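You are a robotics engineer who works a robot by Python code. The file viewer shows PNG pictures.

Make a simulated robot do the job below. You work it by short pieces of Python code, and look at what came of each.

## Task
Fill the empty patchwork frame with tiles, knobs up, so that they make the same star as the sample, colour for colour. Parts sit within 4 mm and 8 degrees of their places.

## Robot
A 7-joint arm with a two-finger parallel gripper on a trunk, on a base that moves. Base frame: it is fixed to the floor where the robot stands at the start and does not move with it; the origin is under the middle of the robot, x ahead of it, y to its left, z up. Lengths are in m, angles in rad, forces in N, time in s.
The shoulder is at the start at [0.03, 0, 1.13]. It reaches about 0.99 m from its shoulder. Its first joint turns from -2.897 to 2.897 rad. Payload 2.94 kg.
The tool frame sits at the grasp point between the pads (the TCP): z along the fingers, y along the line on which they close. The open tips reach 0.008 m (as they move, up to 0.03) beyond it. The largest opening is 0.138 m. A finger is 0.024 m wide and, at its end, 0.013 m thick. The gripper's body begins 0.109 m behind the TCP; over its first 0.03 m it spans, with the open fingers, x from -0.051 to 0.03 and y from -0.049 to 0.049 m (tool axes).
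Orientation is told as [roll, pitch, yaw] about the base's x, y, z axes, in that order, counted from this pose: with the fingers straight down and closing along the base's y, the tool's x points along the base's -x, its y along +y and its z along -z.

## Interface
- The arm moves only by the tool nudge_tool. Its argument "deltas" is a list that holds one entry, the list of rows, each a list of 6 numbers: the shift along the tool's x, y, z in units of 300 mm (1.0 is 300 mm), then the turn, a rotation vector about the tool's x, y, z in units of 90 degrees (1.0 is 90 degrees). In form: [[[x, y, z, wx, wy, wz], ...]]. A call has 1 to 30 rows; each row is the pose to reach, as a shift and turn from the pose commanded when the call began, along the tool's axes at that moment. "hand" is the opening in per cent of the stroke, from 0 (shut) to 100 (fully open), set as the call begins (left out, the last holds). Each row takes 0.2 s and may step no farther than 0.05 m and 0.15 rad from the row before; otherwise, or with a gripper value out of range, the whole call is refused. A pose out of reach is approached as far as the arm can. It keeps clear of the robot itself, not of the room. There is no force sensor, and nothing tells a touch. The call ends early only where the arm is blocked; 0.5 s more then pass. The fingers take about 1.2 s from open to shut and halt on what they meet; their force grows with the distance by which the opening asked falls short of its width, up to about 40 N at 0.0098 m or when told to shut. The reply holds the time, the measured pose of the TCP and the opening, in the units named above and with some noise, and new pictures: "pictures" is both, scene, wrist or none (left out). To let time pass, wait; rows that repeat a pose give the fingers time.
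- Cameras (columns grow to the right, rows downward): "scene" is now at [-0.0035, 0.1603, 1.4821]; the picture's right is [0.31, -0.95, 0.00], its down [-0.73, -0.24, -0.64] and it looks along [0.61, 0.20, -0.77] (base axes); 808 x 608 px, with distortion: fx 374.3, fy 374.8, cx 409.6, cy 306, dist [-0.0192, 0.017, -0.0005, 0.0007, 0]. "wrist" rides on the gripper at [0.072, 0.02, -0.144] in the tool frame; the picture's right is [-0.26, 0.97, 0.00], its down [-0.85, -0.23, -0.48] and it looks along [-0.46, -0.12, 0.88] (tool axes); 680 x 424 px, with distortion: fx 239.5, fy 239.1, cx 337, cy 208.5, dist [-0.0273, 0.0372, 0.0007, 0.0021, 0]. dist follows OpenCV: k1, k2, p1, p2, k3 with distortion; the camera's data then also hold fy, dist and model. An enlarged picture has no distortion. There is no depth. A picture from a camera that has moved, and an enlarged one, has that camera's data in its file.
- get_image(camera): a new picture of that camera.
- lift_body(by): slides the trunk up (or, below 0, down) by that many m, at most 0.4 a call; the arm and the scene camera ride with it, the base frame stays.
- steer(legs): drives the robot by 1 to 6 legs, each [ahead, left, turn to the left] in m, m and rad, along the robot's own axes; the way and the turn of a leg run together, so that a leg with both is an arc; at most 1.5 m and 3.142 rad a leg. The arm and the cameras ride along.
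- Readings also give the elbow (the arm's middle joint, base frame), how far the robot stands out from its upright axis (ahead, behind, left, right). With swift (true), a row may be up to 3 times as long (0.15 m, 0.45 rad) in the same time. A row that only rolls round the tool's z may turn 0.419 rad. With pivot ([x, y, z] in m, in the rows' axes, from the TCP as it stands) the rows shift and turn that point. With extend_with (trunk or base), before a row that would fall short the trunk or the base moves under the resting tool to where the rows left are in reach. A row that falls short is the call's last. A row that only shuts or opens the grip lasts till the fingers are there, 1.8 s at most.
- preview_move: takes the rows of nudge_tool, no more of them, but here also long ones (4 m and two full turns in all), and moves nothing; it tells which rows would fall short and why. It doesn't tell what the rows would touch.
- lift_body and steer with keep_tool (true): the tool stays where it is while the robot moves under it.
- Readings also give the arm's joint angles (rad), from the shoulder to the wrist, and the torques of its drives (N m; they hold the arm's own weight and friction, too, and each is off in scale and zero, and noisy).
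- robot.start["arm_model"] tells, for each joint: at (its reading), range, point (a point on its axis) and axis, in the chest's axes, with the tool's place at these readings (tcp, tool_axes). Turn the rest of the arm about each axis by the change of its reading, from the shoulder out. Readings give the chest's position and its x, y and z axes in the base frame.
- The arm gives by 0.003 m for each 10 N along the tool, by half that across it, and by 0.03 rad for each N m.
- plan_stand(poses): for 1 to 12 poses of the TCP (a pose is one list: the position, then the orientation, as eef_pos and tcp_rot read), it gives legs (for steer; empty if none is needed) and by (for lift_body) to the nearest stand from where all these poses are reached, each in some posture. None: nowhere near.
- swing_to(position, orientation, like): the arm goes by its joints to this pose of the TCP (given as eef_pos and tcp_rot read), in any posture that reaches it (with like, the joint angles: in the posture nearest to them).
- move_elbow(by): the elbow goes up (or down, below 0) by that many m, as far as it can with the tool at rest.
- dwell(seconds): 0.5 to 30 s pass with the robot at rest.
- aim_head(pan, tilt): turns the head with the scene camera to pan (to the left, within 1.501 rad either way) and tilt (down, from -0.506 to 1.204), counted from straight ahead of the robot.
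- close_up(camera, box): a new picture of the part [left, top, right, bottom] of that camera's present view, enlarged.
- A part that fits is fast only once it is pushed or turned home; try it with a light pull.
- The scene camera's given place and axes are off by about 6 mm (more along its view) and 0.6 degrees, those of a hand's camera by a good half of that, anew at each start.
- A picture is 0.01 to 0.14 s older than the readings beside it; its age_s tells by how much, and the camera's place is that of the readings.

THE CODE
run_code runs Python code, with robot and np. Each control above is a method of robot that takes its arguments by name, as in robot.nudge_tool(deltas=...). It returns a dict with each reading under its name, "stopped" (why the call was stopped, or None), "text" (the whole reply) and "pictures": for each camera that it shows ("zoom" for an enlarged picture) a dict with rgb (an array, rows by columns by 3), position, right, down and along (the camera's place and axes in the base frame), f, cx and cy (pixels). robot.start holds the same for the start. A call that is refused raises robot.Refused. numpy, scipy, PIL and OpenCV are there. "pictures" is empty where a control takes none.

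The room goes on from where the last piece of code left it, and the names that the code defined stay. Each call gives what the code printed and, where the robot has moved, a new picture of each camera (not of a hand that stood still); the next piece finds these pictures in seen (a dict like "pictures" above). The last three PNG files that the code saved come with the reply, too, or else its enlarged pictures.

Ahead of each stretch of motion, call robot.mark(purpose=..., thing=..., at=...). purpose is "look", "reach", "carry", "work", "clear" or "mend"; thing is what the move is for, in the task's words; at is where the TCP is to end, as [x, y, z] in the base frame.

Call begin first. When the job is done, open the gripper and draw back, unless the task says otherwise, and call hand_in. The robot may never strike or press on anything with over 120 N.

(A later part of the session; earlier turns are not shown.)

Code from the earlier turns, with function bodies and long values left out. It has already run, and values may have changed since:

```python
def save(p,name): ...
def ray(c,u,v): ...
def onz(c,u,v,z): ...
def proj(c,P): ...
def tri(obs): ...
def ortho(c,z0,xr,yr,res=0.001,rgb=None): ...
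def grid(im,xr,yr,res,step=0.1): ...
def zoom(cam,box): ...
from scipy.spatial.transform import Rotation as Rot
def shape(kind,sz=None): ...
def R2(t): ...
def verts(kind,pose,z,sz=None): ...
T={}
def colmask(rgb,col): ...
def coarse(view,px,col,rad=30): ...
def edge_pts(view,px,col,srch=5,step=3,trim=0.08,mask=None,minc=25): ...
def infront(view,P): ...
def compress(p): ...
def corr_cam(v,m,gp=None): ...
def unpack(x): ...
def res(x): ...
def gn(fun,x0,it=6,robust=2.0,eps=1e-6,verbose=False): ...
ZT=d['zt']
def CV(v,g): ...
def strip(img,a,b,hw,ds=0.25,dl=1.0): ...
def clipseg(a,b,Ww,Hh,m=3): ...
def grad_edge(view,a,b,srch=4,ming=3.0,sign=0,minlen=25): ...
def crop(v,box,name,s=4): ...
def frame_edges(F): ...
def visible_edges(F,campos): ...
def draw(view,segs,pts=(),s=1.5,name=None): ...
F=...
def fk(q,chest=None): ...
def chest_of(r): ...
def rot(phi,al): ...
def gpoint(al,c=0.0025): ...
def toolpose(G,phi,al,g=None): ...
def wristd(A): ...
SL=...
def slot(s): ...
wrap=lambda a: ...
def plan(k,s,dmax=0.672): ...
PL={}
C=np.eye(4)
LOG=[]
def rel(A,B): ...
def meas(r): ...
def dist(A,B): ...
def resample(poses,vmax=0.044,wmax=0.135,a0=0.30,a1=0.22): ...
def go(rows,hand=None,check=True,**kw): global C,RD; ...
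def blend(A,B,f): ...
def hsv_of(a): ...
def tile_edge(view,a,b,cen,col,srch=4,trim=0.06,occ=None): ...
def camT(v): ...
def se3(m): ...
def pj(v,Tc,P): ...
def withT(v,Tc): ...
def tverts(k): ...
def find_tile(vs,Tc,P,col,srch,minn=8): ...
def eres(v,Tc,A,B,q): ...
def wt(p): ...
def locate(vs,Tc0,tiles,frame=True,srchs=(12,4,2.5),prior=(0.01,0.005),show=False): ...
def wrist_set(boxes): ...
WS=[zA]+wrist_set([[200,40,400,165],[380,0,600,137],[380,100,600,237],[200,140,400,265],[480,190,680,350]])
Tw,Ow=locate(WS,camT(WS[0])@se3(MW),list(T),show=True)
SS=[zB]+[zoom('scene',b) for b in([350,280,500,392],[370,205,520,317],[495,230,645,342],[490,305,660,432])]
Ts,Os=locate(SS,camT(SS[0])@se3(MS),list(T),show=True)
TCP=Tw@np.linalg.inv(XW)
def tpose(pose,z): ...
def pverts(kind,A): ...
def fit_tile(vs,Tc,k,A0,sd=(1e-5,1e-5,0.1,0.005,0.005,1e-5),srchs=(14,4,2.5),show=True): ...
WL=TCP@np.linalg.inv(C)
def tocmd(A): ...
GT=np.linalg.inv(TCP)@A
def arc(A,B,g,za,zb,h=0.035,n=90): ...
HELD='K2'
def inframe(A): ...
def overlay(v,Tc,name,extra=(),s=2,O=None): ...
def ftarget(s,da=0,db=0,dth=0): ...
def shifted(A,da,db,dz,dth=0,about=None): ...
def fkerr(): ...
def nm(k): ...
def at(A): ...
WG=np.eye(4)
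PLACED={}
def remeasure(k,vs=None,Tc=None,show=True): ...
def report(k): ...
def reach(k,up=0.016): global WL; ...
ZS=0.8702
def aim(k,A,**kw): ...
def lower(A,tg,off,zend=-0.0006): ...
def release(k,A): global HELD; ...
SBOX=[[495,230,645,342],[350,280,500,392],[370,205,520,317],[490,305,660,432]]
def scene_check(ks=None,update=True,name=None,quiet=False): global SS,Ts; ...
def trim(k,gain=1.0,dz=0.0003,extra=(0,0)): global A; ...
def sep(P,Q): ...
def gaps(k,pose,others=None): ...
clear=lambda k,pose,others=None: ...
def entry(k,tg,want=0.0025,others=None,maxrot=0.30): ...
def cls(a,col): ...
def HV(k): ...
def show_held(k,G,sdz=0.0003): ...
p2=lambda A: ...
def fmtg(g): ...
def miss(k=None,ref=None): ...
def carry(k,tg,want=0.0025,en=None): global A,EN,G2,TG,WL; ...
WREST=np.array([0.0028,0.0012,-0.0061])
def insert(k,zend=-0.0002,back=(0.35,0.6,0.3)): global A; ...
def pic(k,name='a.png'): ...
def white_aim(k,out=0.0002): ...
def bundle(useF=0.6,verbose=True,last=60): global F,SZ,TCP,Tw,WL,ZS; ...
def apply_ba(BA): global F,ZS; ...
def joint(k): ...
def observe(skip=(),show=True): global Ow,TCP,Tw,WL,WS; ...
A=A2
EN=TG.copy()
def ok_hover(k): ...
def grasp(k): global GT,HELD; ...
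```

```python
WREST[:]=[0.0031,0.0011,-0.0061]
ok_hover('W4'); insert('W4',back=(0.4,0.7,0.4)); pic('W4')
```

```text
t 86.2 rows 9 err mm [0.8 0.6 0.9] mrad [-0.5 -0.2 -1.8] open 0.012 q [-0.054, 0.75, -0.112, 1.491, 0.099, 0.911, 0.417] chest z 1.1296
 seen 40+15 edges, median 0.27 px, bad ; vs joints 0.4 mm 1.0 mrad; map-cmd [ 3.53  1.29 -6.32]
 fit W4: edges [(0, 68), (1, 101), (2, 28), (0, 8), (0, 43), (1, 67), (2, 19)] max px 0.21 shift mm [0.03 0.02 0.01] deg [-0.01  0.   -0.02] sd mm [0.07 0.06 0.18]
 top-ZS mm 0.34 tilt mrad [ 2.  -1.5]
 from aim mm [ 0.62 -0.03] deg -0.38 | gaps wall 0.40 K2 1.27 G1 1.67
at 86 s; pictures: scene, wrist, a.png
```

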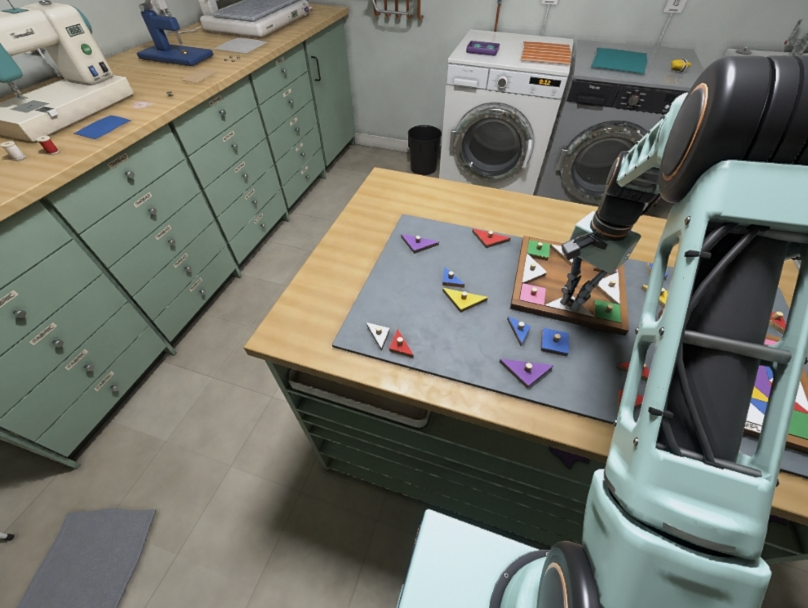

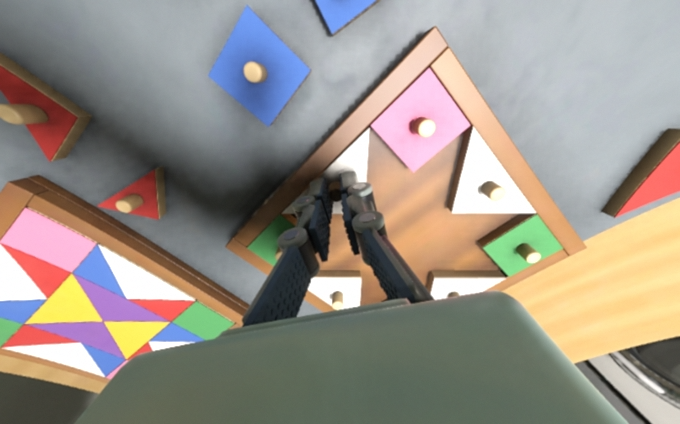

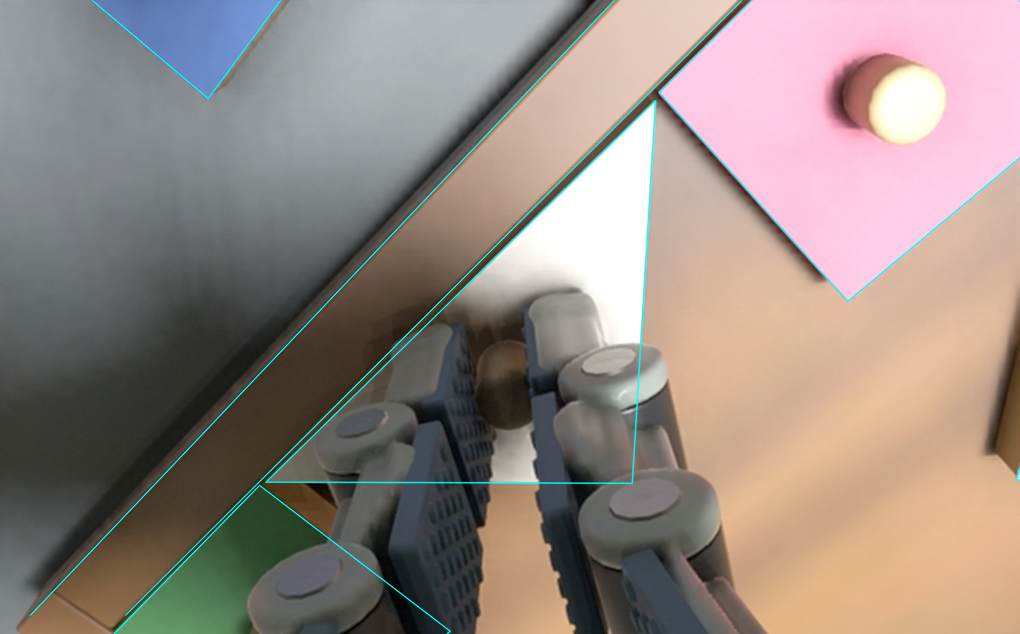

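```python
def small_aim(k,wall=0.0004):
    tg=slot(PL[k]['slot']); a,b=SL[PL[k]['slot']][1:3]
    u_=R2(F[2])@(np.array([np.sign(a),0]) if abs(a)>abs(b) else np.array([0,np.sign(b)])); w_=np.array([-u_[1],u_[0]])
    tg[:2]+=u_*(gaps(k,tg)['wall']-wall)
    nb=sorted([o for o in PLACED if T[o]['kind'] in'ql'],key=lambda o:np.linalg.norm(T[o]['pose'][:2]-tg[:2]))[:2]
    for back in np.arange(0,0.002,0.0001):
        cand=[tg+np.r_[w_*s-u_*back,0] for s in np.arange(-0.002,0.00201,0.0001)]
        sc=[min(gaps(k,c)[o] for o in nb) for c in cand]; j=int(np.argmax(sc))
        if sc[j]>0.0001: break
    return cand[j]
release('W4',A)
reach('B4'); scene_check(quiet=True); save(WS[0],'b.png')
grasp('B4'); carry('B4',small_aim('B4')); pic('B4')
```

```text
t 87.5 rows 3 err mm [-0.9 -0.5 -0. ] mrad [-0.8 -1.2 -2.8] open 0.0205 q [-0.056, 0.723, -0.115, 1.491, 0.098, 0.941, 0.419] chest z 1.1296
 held  W4->Wn off mm [ 0.42 -0.02] deg -0.38
t 90.1 rows 11 err mm [ 1.9 -0.9 -0.9] mrad [ 1.5 -1.   0.2] open 0.0205 q [0.229, 1.136, -0.206, 0.798, 0.063, 0.785, 0.3] chest z 1.1296
   fk-cmd [ 0.32 -2.55 -0.87] [ 2.7  1.4 -2.5] [0.22, -25.66, -2.05, -7.98, -0.2, -0.9, 0.07]
 seen 21+0 edges, median 0.24 px, bad ; vs joints 0.6 mm 1.4 mrad; map-cmd [ 4.27 -0.43 -8.5 ]
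  scene: W4->Wn off mm [ 0.61 -0.23] deg -0.54 | shift mm [ 0.19 -0.21] deg -0.16 edges [0, 1, 2] px 0.1 UPDATED
t 90.9 rows 3 err mm [ 0.3 -0.9 -1.7] mrad [-0.1 -0.2 -0.7] open 0.0209 q [0.225, 1.147, -0.208, 0.82, 0.063, 0.752, 0.304] chest z 1.1296
t 91.7 rows 1 err mm [ 0.2 -1.1 -1.3] mrad [ 1.5 -1.  -0.8] open 0.012 q [0.225, 1.147, -0.208, 0.82, 0.063, 0.752, 0.304] chest z 1.1296
 seen 18+0 edges, median 0.21 px, bad ; vs joints 0.8 mm 1.0 mrad; map-cmd [ 3.14 -0.06 -7.93]
 fit B4: edges [(0, 31), (1, 36)] max px 0.07 shift mm [-0.24 -0.14 -0.  ] deg [-0.    0.    0.53] sd mm [0.16 0.11 0.01]
 in hand mm [ 7.25  0.36 34.48] wanted [ 7.02  0.   34.76]
 aim gaps wall 0.40 K1 0.22 W1 0.28 | entry [-2.3  5.5] -0.0 room 2.51
t 95.5 rows 17 err mm [0.5 1.5 0.6] mrad [-0.8  0.7 -0.7] open 0.012 q [0.532, 1.037, 0.511, 1.065, -0.002, 0.97, -1.293] chest z 1.1296
 seen 61+16 edges, median 0.30 px, bad BQ.3:2.3; vs joints 0.7 mm 1.4 mrad; map-cmd [ 3.03  1.67 -6.26]
 fit B4: edges [(0, 30), (1, 49), (2, 27)] max px 0.23 shift mm [ 0.96  0.24 -0.2 ] deg [-0.03  0.01 -0.14] sd mm [0.15 0.27 0.24]
 top-ZS mm 15.24 tilt mrad [0.4 0.3]
 from aim mm [1.43 0.56] deg -0.07 | gaps K1 1.07 W1 3.96
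at 95 s; pictures: scene, wrist, b.png, a.png
```

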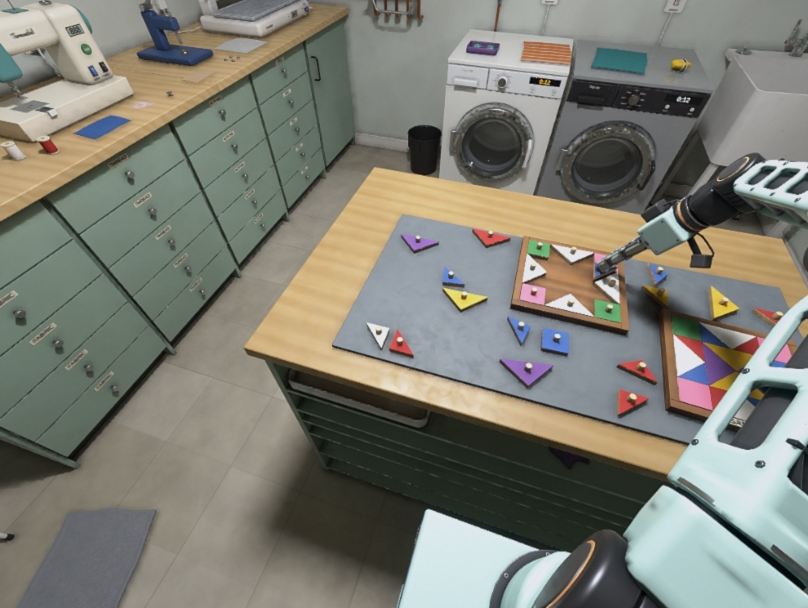

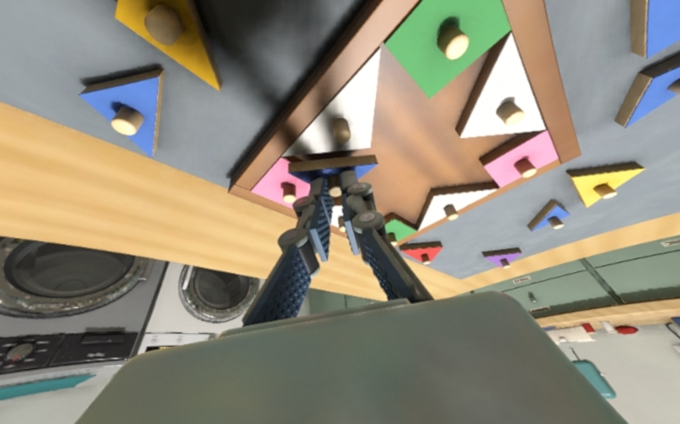

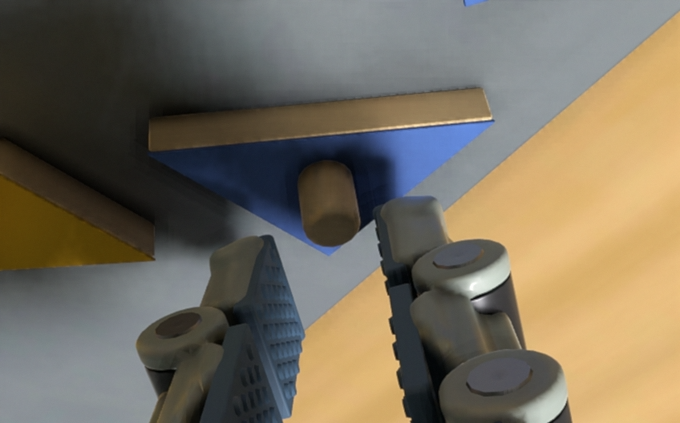

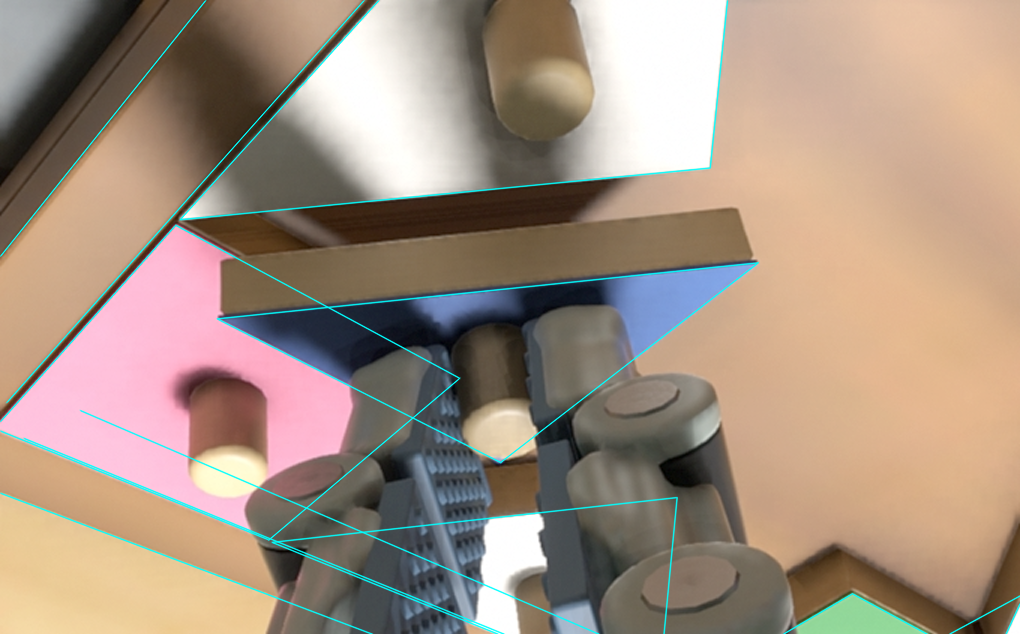

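```python
A2,zs_=joint('B4'); overlay(zs_,Ts,'b.png',[pverts('s',A2)],s=1.5)
assert np.linalg.norm(A2[:3,3]-A[:3,3])<0.0008
A=A2; G2=np.linalg.inv(TCP)@A; ok_hover('B4'); insert('B4',back=(0.4,0.7,0.4)); pic('B4')
```

```text
fit B4: edges [(0, 30), (1, 47), (2, 28), (0, 25), (1, 17)] max px 0.24 shift mm [ 0.04  0.02 -0.04] deg [-0.08 -0.08 -0.24] sd mm [0.12 0.09 0.1 ]
t 97.1 rows 7 err mm [-0.6  1.6 -0.3] mrad [-0.6 -1.   0.8] open 0.012 q [0.539, 1.07, 0.511, 1.045, -0.005, 0.967, -1.319] chest z 1.1296
 seen 59+19 edges, median 0.30 px, bad W1.0:1.8 W1.1:2.4 W1.2:1.5 W1.0:2.3 W1.1:3.2; vs joints 0.5 mm 2.1 mrad; map-cmd [ 2.5   1.12 -6.19]
 fit B4: edges [(0, 30), (1, 49), (2, 29)] max px 0.26 shift mm [-0.64 -2.09  2.05] deg [ 0.05 -0.02 -0.14] sd mm [0.19 0.36 0.33]
 top-ZS mm 1.87 tilt mrad [-1.2 -1.3]
 from aim mm [-1.6  -1.95] deg 0.13 | gaps wall -1.51 K1 1.83 W1 -2.31
at 97 s; pictures: scene, wrist, b.png, a.png
```

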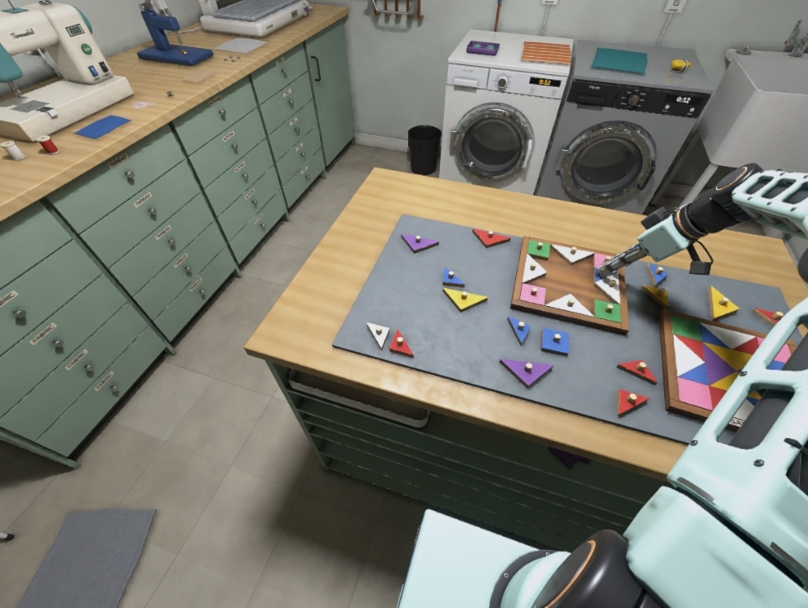

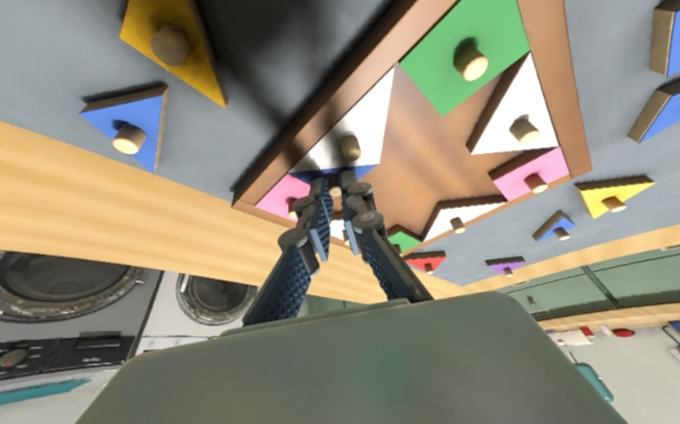

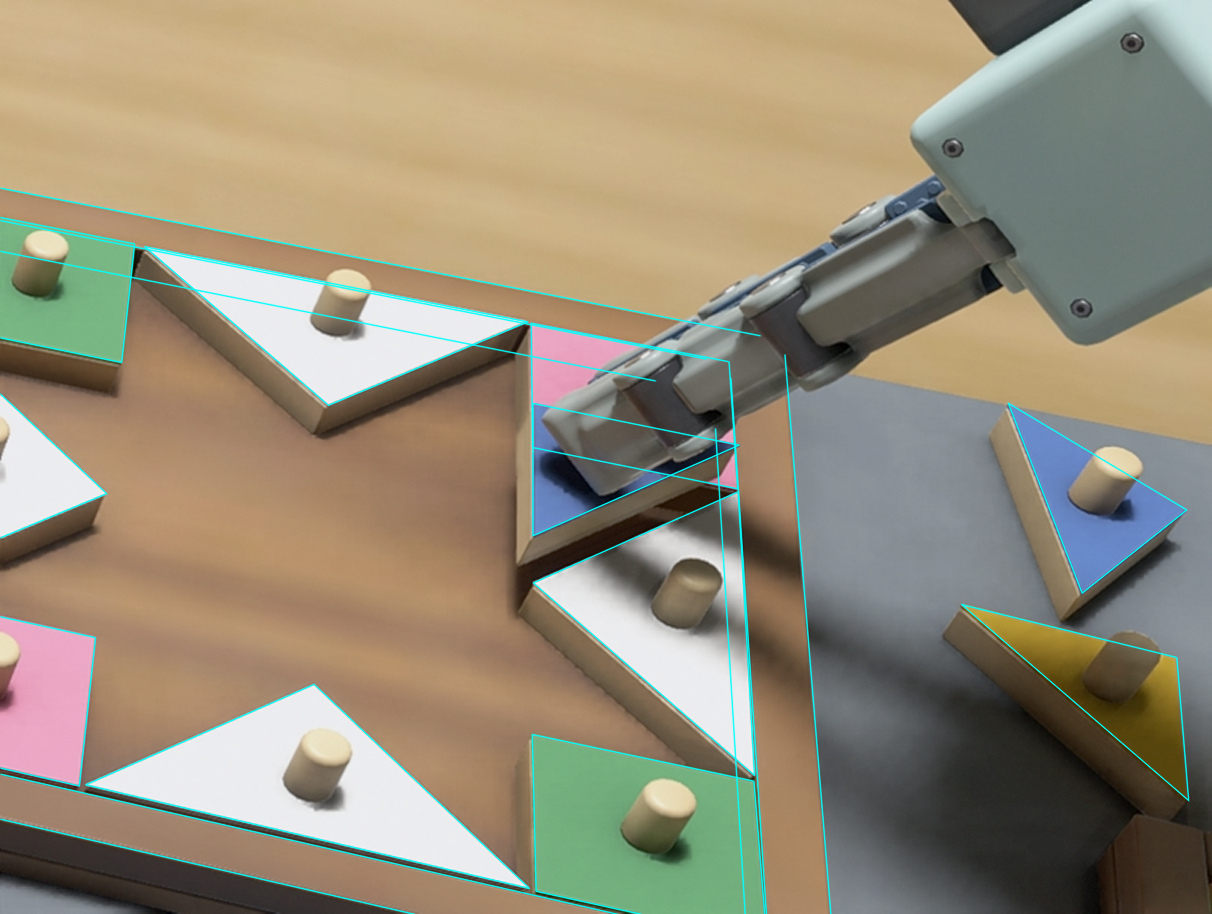

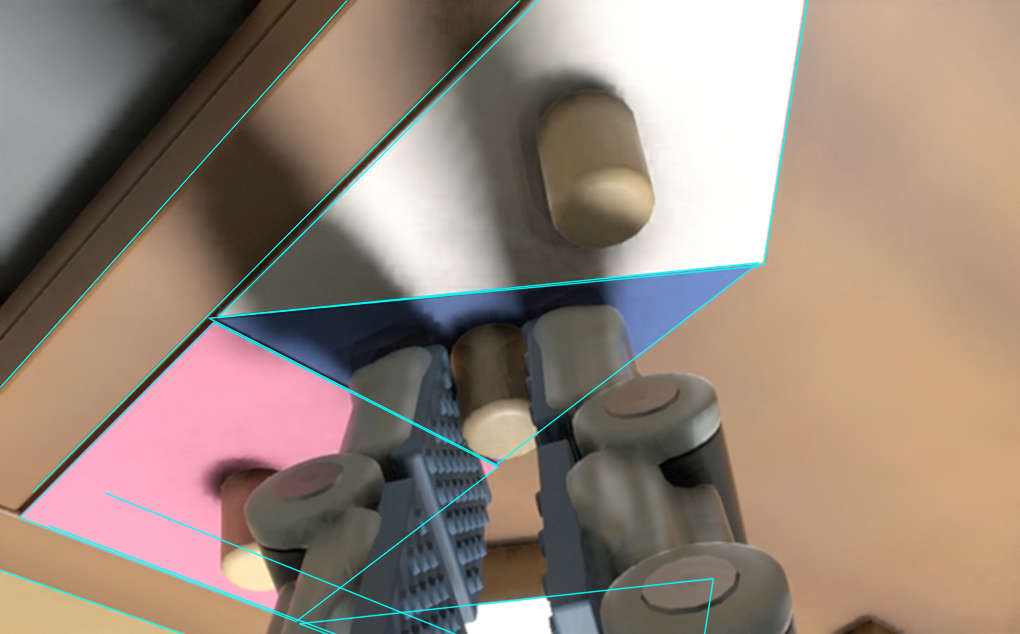

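```python
A=TCP@G2; print('by grip',(A[2,3]-ZS)*1000); miss()
A2,zs_=joint('B4'); A=A2; print('joint',(A[2,3]-ZS)*1000); miss()
overlay(zs_,Ts,'a.png',[pverts('s',A2)],s=1.5)
def refit(ks,show=True):
    """placed tiles from the present wrist and scene views"""
    for k in ks:
        gs=[(WS,Tw)]+([(SS[:1],Ts)] if SSt==LOG[-1][1]['t'] else [])
        A_,info=fit_tile(gs,None,k,tpose(T[k]['pose'],ZS),sd=(1e-5,1e-5,.02,.002,.002,1e-5),srchs=(5,3),show=False)
        if A_ is None: continue
        rr=np.array(info['rr']); ed={o[1] for o,x in zip(info['O'],rr) if x<0.9}
        good=len(ed)>=(3 if T[k]['kind']=='q' else 2) and (rr<0.9).mean()>0.65 and info['sd'][3:5].max()<0.0002
        sh=np.linalg.norm(info['m'][3:5])>0.0002 or abs(info['m'][2])>0.005
        if good and sh: T[k]['pose']=p2(A_); T[k]['ver']+=1
        if show and sh: print(f"  {report(k)} | shift {((info['m'][3:5]@R2(F[2]))*1000).round(2)} deg {np.degrees(info['m'][2]):.2f} edges {sorted(ed)} px {np.median(rr):.1f}/{rr.max():.1f}"+(' UPDATED' if good else ''))
def scene_shot():
    global SS,SSt; SS=[zoom('scene',SBOX[0])]; SSt=LOG[-1][1]['t']
scene_shot(); refit(PLACED)
```

```text
by grip -0.18332389888475742
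 from aim mm [-0.57 -0.02] deg 0.20 | gaps wall 0.44 K1 0.75 W1 -0.27
 fit B4: edges [(0, 30), (1, 47), (2, 24), (0, 25), (1, 19)] max px 1.74 shift mm [-0.06 -0.06  0.39] deg [-0.07 -0.45  0.3 ] sd mm [0.13 0.09 0.11]
joint 0.2068271755018003
 from aim mm [-0.64 -0.07] deg 0.49 | gaps wall 0.48 K1 0.65 W1 -0.54
  W1->Wr off mm [ 0.47 -0.19] deg 0.01 | shift [-0.07 -0.48] deg 0.32 edges [0, 1, 2] px 0.1/0.4 UPDATED
at 97 s; pictures: a.png
```

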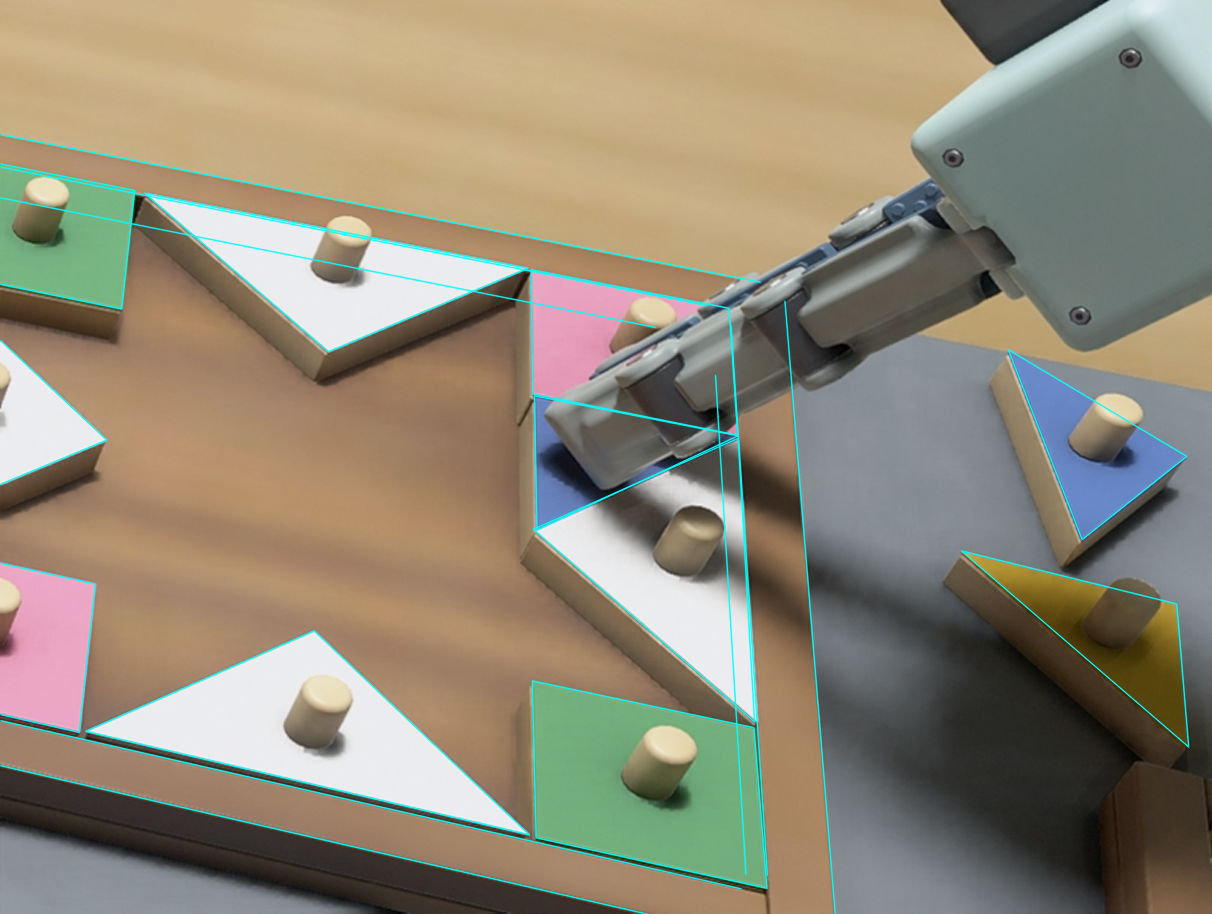

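```python
def fit_tile(vs,Tc,k,A0,sd=(1e-5,1e-5,0.1,0.005,0.005,1e-5),srchs=(14,4,2.5),show=True):
    kind,col=T[k]['kind'],T[k]['col']; m=np.zeros(6); sd=np.array(sd)
    def mk(m):
        A=A0.copy(); A[:3,:3]=Rot.from_rotvec(m[:3]).as_matrix()@A0[:3,:3]; A[:3,3]+=m[3:]; return A
    groups_=vs if isinstance(vs[0],tuple) else [(vs,Tc)]
    for sr in srchs:
        O=[(v,i,p,q,Tg) for vg,Tg in groups_ for v,i,p,q in find_tile(vg,Tg,pverts(kind,mk(m)),col,sr)]
        if not O: return None,None
        def f(m):
            P=pverts(kind,mk(m)); return np.concatenate([eres(v,Tg,P[i],P[(i+1)%len(P)],q)*wt(p) for v,i,p,q,Tg in O]+[m/sd/8]*64)
        m,cov,r=gn(f,m,it=6,eps=1e-7)
    P=pverts(kind,mk(m)); rr=[np.abs(eres(v,Tg,P[i],P[(i+1)%len(P)],q)).max() for v,i,p,q,Tg in O]
    info=dict(O=O,rr=rr,m=m,sd=np.sqrt(np.diag(cov)),edges=sorted(set(o[1] for o in O)))
    if show: print(f" fit {k}: edges {' '.join(f'{o[1]}:{len(o[2])}' for o in O)} max px {max(rr):.2f} shift mm {(m[3:]*1000).round(2)} deg {np.degrees(m[:3]).round(2)} sd {(info['sd'][3:]*1000).round(2)}")
    return mk(m),info
def scene_loc():
    global Ts,SS,SSt
    SS=[zoom('scene',b) for b in SBOX]; SSt=LOG[-1][1]['t']
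    Ts,Os=locate(SS,Ts,[k for k in T if k not in PLACED and k!=HELD],srchs=(3,),prior=(0.0005,0.0003))
def show_held(k,G,sdz=0.0002):
    scene_loc(); A0=TCP@G
    A,info=fit_tile([(HV(k),Tw),(SS[:1],Ts)],None,k,A0,sd=(.002,.002,.02,.001,.001,sdz),srchs=(7,4,2.5))
    if abs(info['m'][2])<0.011: A[:3,:3]=Rot.from_euler('z',-0.3*info['m'][2]).as_matrix()@A[:3,:3]
    print(f" top-ZS mm {(A[2,3]-ZS)*1000:.2f} tilt mrad {(A[:2,2]*1000).round(1)}"); return A,info
def near(k,r=0.075): return [o for o in PLACED if o!=k and np.linalg.norm(T[o]['pose'][:2]-slot(PL[k]['slot'])[:2])<r]
release('B4',A)
reach('R2'); scene_loc(); refit(PLACED)
grasp('R2'); carry('R2',small_aim('R2')); refit(near('R2')); pic('R2')
```

```text
t 98.4 rows 3 err mm [ 0.7 -0.  -0.5] mrad [-0.6 -1.   0.8] open 0.0202 q [0.541, 1.047, 0.515, 1.045, -0.002, 0.99, -1.311] chest z 1.1295
 held  B4->Br off mm [ 0.06 -0.62] deg 0.49
t 100.5 rows 9 err mm [0.1 2.1 1.3] mrad [-0.4 -2.   0.8] open 0.0202 q [0.852, 0.625, 0.539, 1.82, -0.14, 0.817, -1.693] chest z 1.1296
   fk-cmd [ 0.32 -0.    2.08] [-1.6 -1.8 -1.7] [-0.16, -15.68, 2.67, -5.97, 0.21, 0.07, 0.07]
 seen 36+5 edges, median 0.21 px, bad ; vs joints 1.0 mm 0.4 mrad; map-cmd [ 3.35  1.29 -5.33]
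  K2->nl off mm [ 0.29 -0.2 ] deg -0.06 | shift [0.16 0.13] deg 0.04 edges [0, 1, 2, 3] px 0.1/0.2 UPDATED
  W2->Wf off mm [ 0.21 -0.73] deg 0.03 | shift [0.21 0.05] deg 0.04 edges [0, 1, 2] px 0.1/0.1 UPDATED
  B4->Br off mm [-0.03 -0.63] deg 0.14 | shift [-0.09 -0.01] deg -0.35 edges [0, 1] px 0.6/1.5 UPDATED
t 101.6 rows 3 err mm [-0.4 -0.4  0.2] mrad [-2.4 -2.   0.8] open 0.0202 q [0.845, 0.656, 0.525, 1.827, -0.155, 0.78, -1.691] chest z 1.1296
t 102.3 rows 1 err mm [-0.3 -0.4  0.3] mrad [-2.4 -2.   0.8] open 0.0123 q [0.845, 0.656, 0.525, 1.827, -0.155, 0.78, -1.691] chest z 1.1296
 seen 25+4 edges, median 0.21 px, bad ; vs joints 0.2 mm 1.7 mrad; map-cmd [ 2.82  0.21 -6.2 ]
 fit R2: edges 0:12 1:17 2:24 max px 0.62 shift mm [ 0.46 -0.3  -0.  ] deg [-0.    0.   -0.08] sd [0.07 0.09 0.01]
 in hand mm [ 3.96 -0.41 33.94] wanted [ 4.8  0.  33.6]
 aim gaps wall 0.40 K1 0.55 W2 0.46 B4 1.62 | entry [-4.8  1.9] 0.0 room 2.5
t 106.7 rows 20 err mm [ 1.7  2.5 -0. ] mrad [ 1.6 -4.3 -1.5] open 0.0123 q [-0.056, 1.058, -0.145, 0.86, -0.003, 1.058, 0.667] chest z 1.1296
 seen 42+18 edges, median 0.27 px, bad W2.0:1.6; vs joints 0.8 mm 1.0 mrad; map-cmd [ 4.53  2.79 -6.81]
 fit R2: edges 0:12 1:31 2:18 1:12 2:13 max px 0.75 shift mm [-0.01  0.06 -0.08] deg [0.02 0.01 0.02] sd [0.14 0.08 0.14]
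 top-ZS mm 14.82 tilt mrad [-4.8 -0.7]
 from aim mm [2.28 1.35] deg -0.03 | gaps wall 2.92 K1 3.83 W2 -0.08 B4 4.37
at 107 s; pictures: scene, wrist, a.png
```

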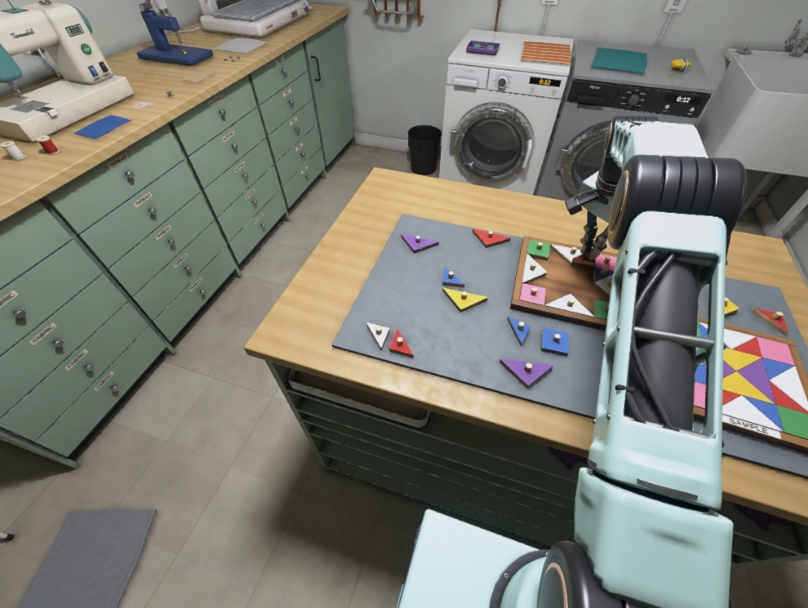

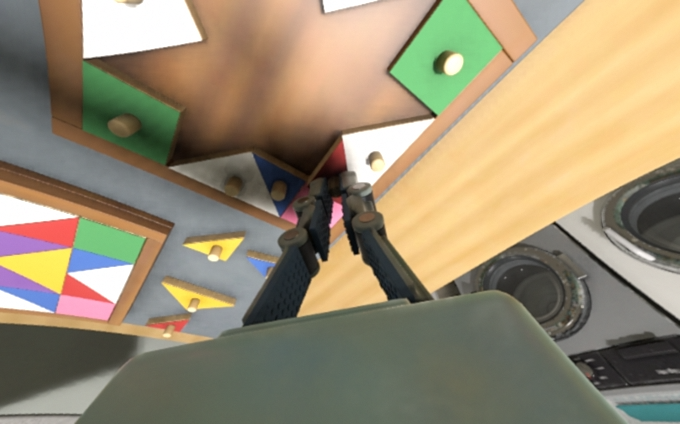

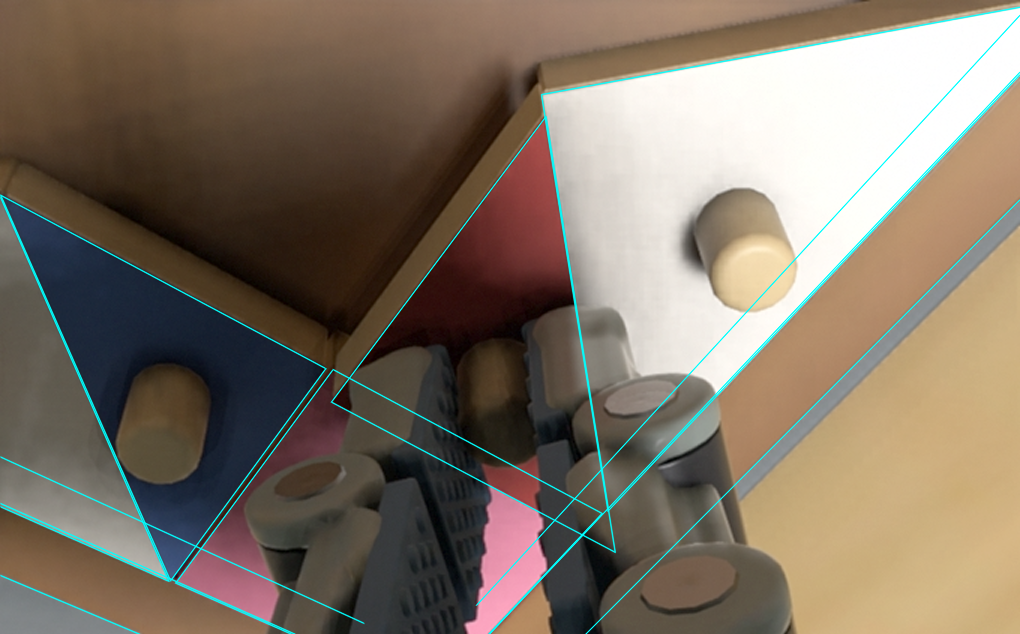

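```python
ok_hover('R2'); insert('R2',back=(0.4,0.6,0.4)); refit(near('R2')); miss(); pic('R2')
```

```text
t 108.3 rows 7 err mm [1.2 0.8 0.8] mrad [-2.8 -4.1 -2. ] open 0.0123 q [-0.049, 1.094, -0.145, 0.831, -0.003, 1.058, 0.663] chest z 1.1296
 seen 42+16 edges, median 0.24 px, bad ; vs joints 0.5 mm 0.4 mrad; map-cmd [ 3.63  1.35 -6.58]
 fit R2: edges 0:12 1:31 2:18 1:12 2:10 max px 2.58 shift mm [-0.14 -0.09  0.24] deg [-0.01 -0.02 -0.36] sd [0.15 0.08 0.16]
 top-ZS mm -0.03 tilt mrad [1.9 3.5]
 from aim mm [-0.72 -0.51] deg -0.24 | gaps wall 1.19 K1 -0.10 W2 1.18 B4 0.83
 from aim mm [-0.72 -0.51] deg -0.24 | gaps wall 1.19 K1 -0.10 W2 1.18 B4 0.83
at 108 s; pictures: scene, wrist, a.png
```

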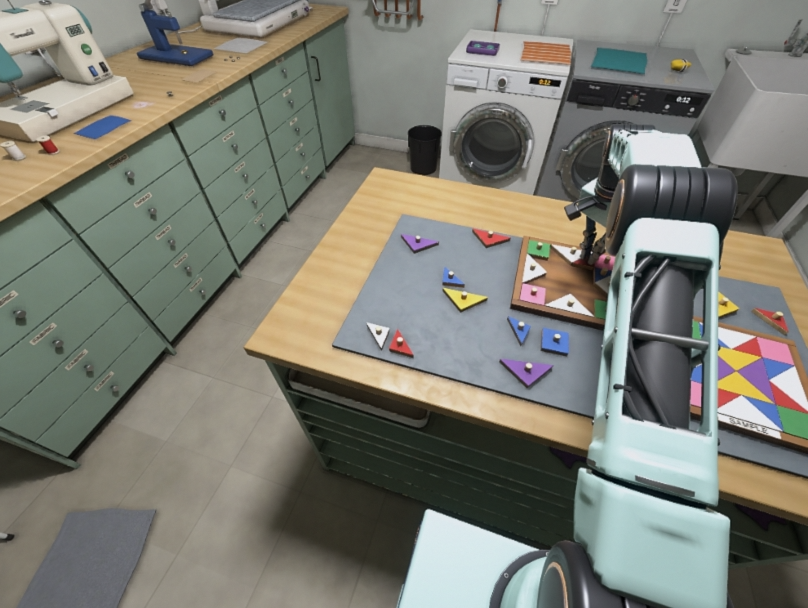

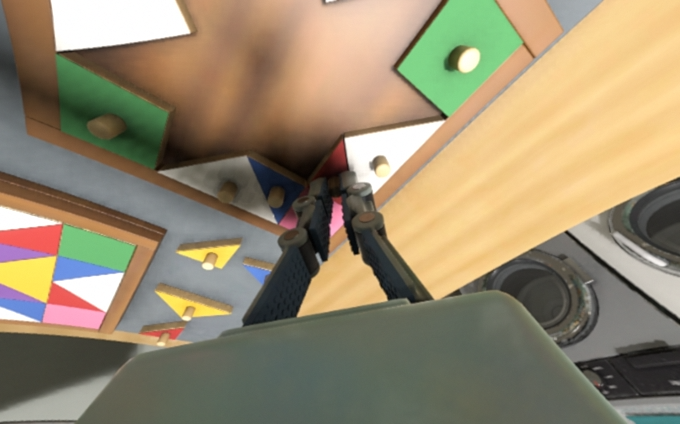

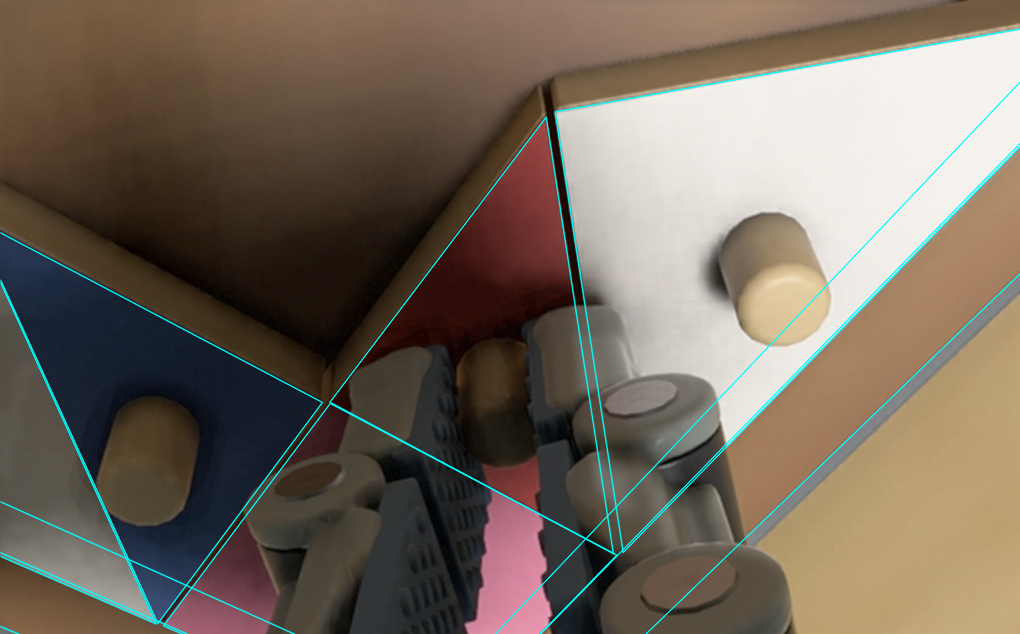

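```python
trim('R2',dz=0.0003,extra=(0.0003,0)); refit(near('R2')); pic('R2')
```

```text
t 109.0 rows 2 err mm [-1.   1.1  2.2] mrad [-3.2 -5.   1.9] open 0.0123 q [-0.051, 1.091, -0.143, 0.836, -0.003, 1.056, 0.656] chest z 1.1296
   fk-cmd [-1.89  0.94  1.09] [-2.6 -2.5  3.9] [0.34, -24.41, -1.3, -8.54, -0.16, -0.29, 0.04]
 seen 41+16 edges, median 0.26 px, bad ; vs joints 0.9 mm 0.6 mrad; map-cmd [ 2.16  2.11 -5.78]
 fit R2: edges 0:11 1:27 2:20 1:11 2:10 max px 0.40 shift mm [ 0.08 -0.03  0.11] deg [0.03 0.03 0.17] sd [0.14 0.08 0.14]
 top-ZS mm 0.94 tilt mrad [2.4 2.3]
 from aim mm [-0.75  1.07] deg 0.64 | gaps wall 0.97 K1 1.51 W2 -0.13 B4 1.97
  W2->Wf off mm [ 0.22 -0.45] deg 0.08 | shift [0.02 0.28] deg 0.05 edges [0, 1, 2] px 0.3/2.3 UPDATED
at 109 s; pictures: scene, wrist, a.png
```

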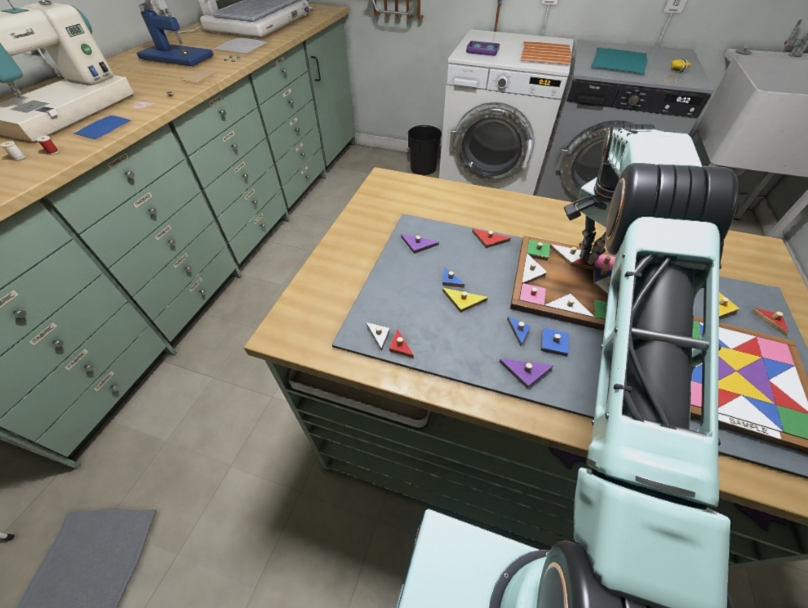

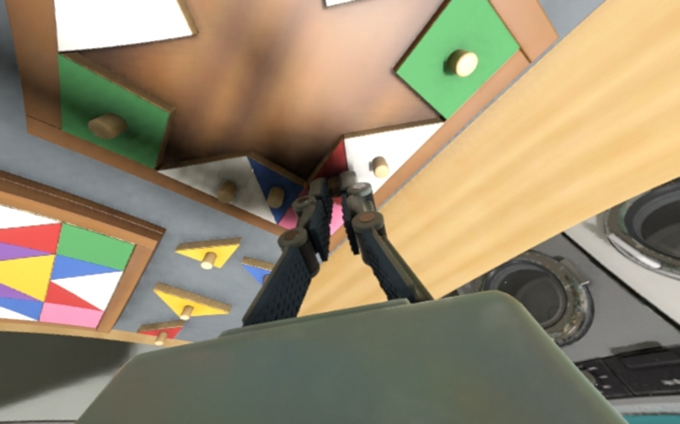

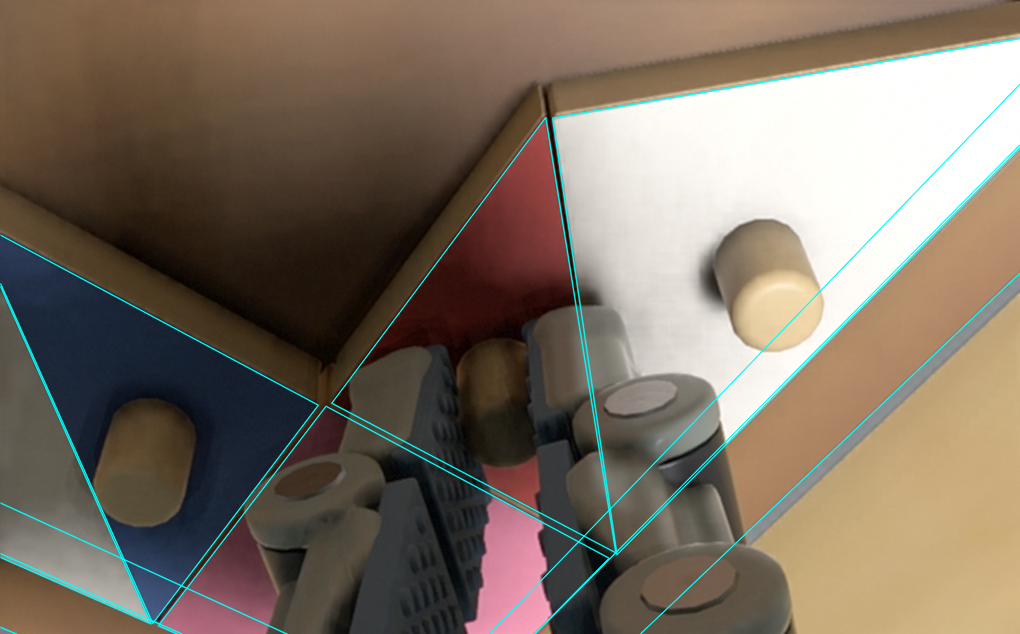

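```python
rows=[shifted(C,0.0001,-0.0001,-0.0002,-0.004,(np.linalg.inv(WL)@A)[:3,3]),shifted(C,0.0003,-0.0001,-0.0005,-0.006,(np.linalg.inv(WL)@A)[:3,3]),shifted(C,0.0003,-0.0001,-0.0010,-0.006,(np.linalg.inv(WL)@A)[:3,3])]
go(rows); observe(); A,info=show_held('R2',G2); refit(near('R2')); miss(); pic('R2')
```

```text
t 109.8 rows 3 err mm [-0.6  0.2  1. ] mrad [-2.8 -4.1  0.9] open 0.0123 q [-0.049, 1.094, -0.145, 0.831, -0.003, 1.058, 0.665] chest z 1.1296
 seen 42+16 edges, median 0.25 px, bad ; vs joints 0.8 mm 0.9 mrad; map-cmd [ 2.42  1.31 -5.83]
 fit R2: edges 1:31 2:20 1:12 2:11 max px 1.89 shift mm [-0.01  0.03  0.16] deg [0.02 0.01 0.03] sd [0.17 0.11 0.16]
 top-ZS mm -0.06 tilt mrad [2.  2.5]
 from aim mm [-0.43  0.2 ] deg 0.02 | gaps wall 0.82 K1 0.76 W2 0.82 B4 1.28
at 110 s; pictures: scene, wrist, a.png
```

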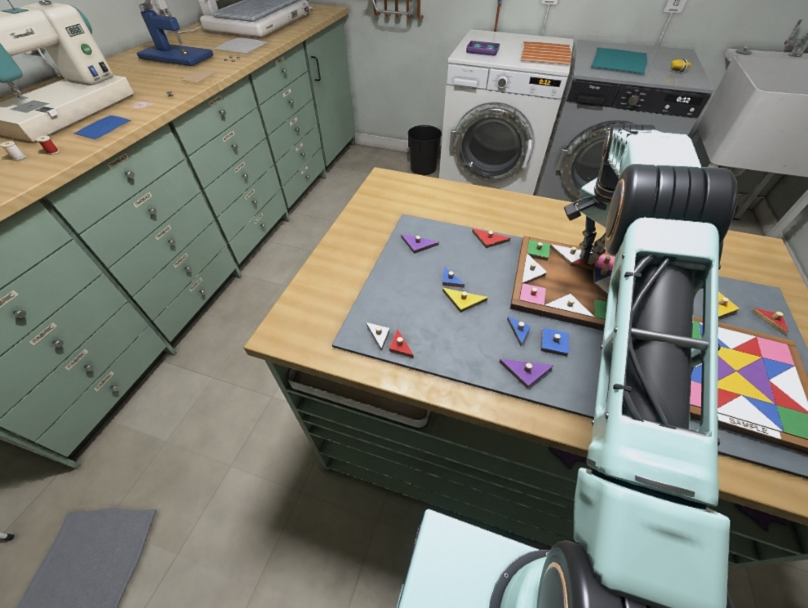

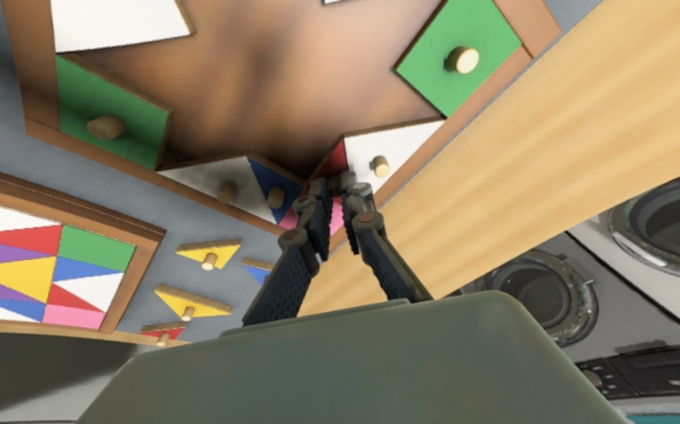

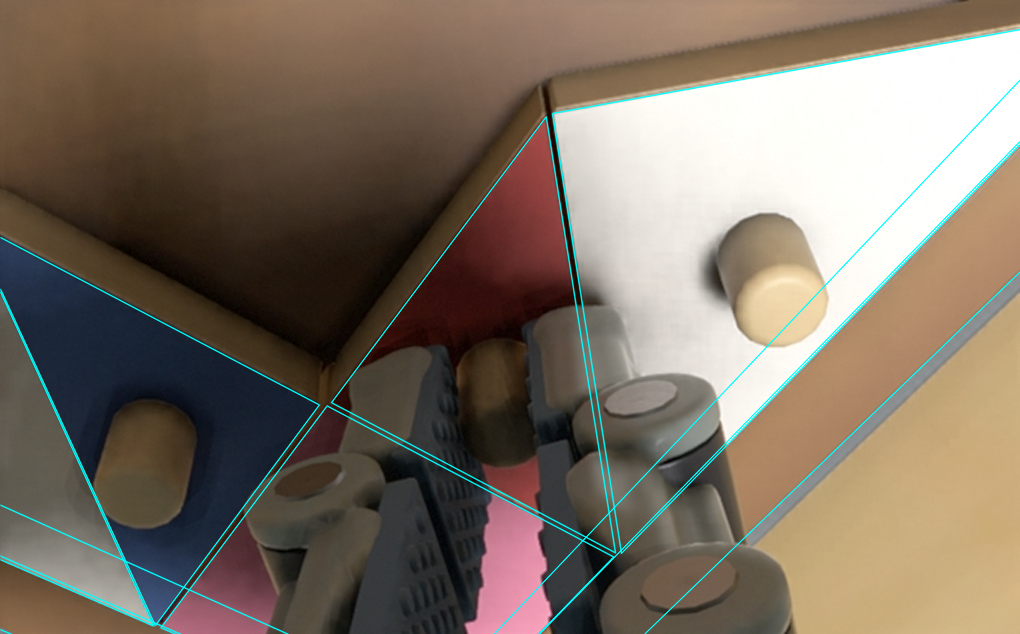

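```python
WREST[:]=[0.0031,0.00115,-0.0062]; WG[:3,3]=[0.0029,0.0011,-0.0067]
def cycle(prev,k,aimfn,want=0.0025):
    global EN,TG
    release(prev,A)
    reach(k); scene_loc(); refit(PLACED)
    grasp(k); carry(k,aimfn(k),want); refit(near(k))
    ok_hover(k); room=clear(k,EN); assert room>0.002,room
    insert(k,back=(0.45,0.8,0.4)); refit(near(k)); miss(); pic(k)
sa=lambda k:small_aim(k,0.0001)
cycle('R2','B3',sa)
```

```text
t 111.1 rows 3 err mm [0.5 0.7 0.6] mrad [-2.8 -4.1  0.9] open 0.0203 q [-0.049, 1.079, -0.145, 0.812, -0.003, 1.091, 0.661] chest z 1.1296
 held  R2->Rf off mm [ 0.12 -0.3 ] deg 0.02
t 112.8 rows 7 err mm [1.8 0.2 0.3] mrad [-0.5 -4.   1.4] open 0.0203 q [0.194, 1.089, -0.101, 0.845, -0.012, 0.873, 0.298] chest z 1.1296
   fk-cmd [-0.15 -1.04  0.51] [-0.2 -1.4  3. ] [0.0, -25.1, -1.01, -8.04, -0.13, -0.72, 0.09]
 seen 33+4 edges, median 0.22 px, bad R2.0:5.0; vs joints 1.5 mm 1.0 mrad; map-cmd [ 4.12 -0.07 -5.83]
  B4->Br off mm [ 0.05 -0.84] deg -0.16 | shift [ 0.08 -0.21] deg -0.30 edges [0, 1, 2] px 0.4/1.4 UPDATED
  R2->Rf off mm [ 0.77 -1.09] deg 0.14 | shift [ 0.65 -0.79] deg 0.13 edges [0, 1, 2] px 0.3/2.1 UPDATED
t 113.8 rows 3 err mm [0.7 1.2 3.1] mrad [-2.2 -3.4 -0.3] open 0.0203 q [0.188, 1.107, -0.105, 0.853, -0.012, 0.845, 0.307] chest z 1.1296
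t 114.6 rows 1 err mm [1.7 1.2 1.3] mrad [-2.2 -3.4 -0.3] open 0.0119 q [0.188, 1.105, -0.105, 0.859, -0.012, 0.843, 0.307] chest z 1.1296
 seen 30+4 edges, median 0.21 px, bad ; vs joints 0.5 mm 1.1 mrad; map-cmd [ 3.74  2.11 -5.71]
 fit B3: edges 1:51 max px 0.01 shift mm [-0.32  0.85 -0.  ] deg [-0.    0.    0.43] sd [1.87 0.71 0.01]
 in hand mm [ 7.47 -0.82 34.78] wanted [ 6.45  0.   34.21]
 aim gaps wall 0.80 G1 0.20 W4 0.11 | entry [5.7 2.3] -0.0 room 2.5
t 117.0 rows 10 err mm [ 1.4 -0.2  1. ] mrad [1.4 5.3 5. ] open 0.0119 q [0.232, 0.586, 0.159, 1.792, -0.033, 0.431, -0.185] chest z 1.1296
 seen 58+17 edges, median 0.20 px, bad R4.1:1.6; vs joints 1.0 mm 1.2 mrad; map-cmd [ 2.92  1.05 -6.49]
 fit B3: edges 1:14 2:17 0:14 1:22 max px 0.47 shift mm [0.4  0.44 0.08] deg [ 0.02 -0.02 -0.21] sd [0.18 0.11 0.18]
 top-ZS mm 15.25 tilt mrad [ 6.7 -2.1]
 from aim mm [0.25 0.42] deg 0.02 | gaps G1 2.93 W4 2.37
t 118.8 rows 7 err mm [-0.9  1.7  2. ] mrad [ 1.1 -0.1  0.7] open 0.0119 q [0.232, 0.597, 0.154, 1.834, -0.038, 0.368, -0.187] chest z 1.1296
 seen 63+18 edges, median 0.17 px, bad W4.1:4.4 W4.2:3.7 W4.0:1.6 W4.1:4.7 W4.2:2.6 R4.1:1.5; vs joints 0.7 mm 0.7 mrad; map-cmd [ 1.95  1.56 -5.71]
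 fit B3: edges 1:28 2:16 0:14 1:25 max px 1.47 shift mm [ 0.29  0.75 -0.  ] deg [ 0.01 -0.02  1.11] sd [0.15 0.09 0.18]
 top-ZS mm 0.46 tilt mrad [-5.4  1. ]
 from aim mm [-0.26  1.19] deg 1.09 | gaps wall 0.87 G1 1.30 W4 -1.60
  W4->Wn off mm [-0.08  0.25] deg 0.10 | shift [-0.68  0.48] deg 0.64 edges [0, 1, 2] px 0.1/0.9 UPDATED
 from aim mm [-0.26  1.19] deg 1.09 | gaps wall 0.87 G1 1.30 W4 -0.52
at 119 s; pictures: scene, wrist, a.png
```

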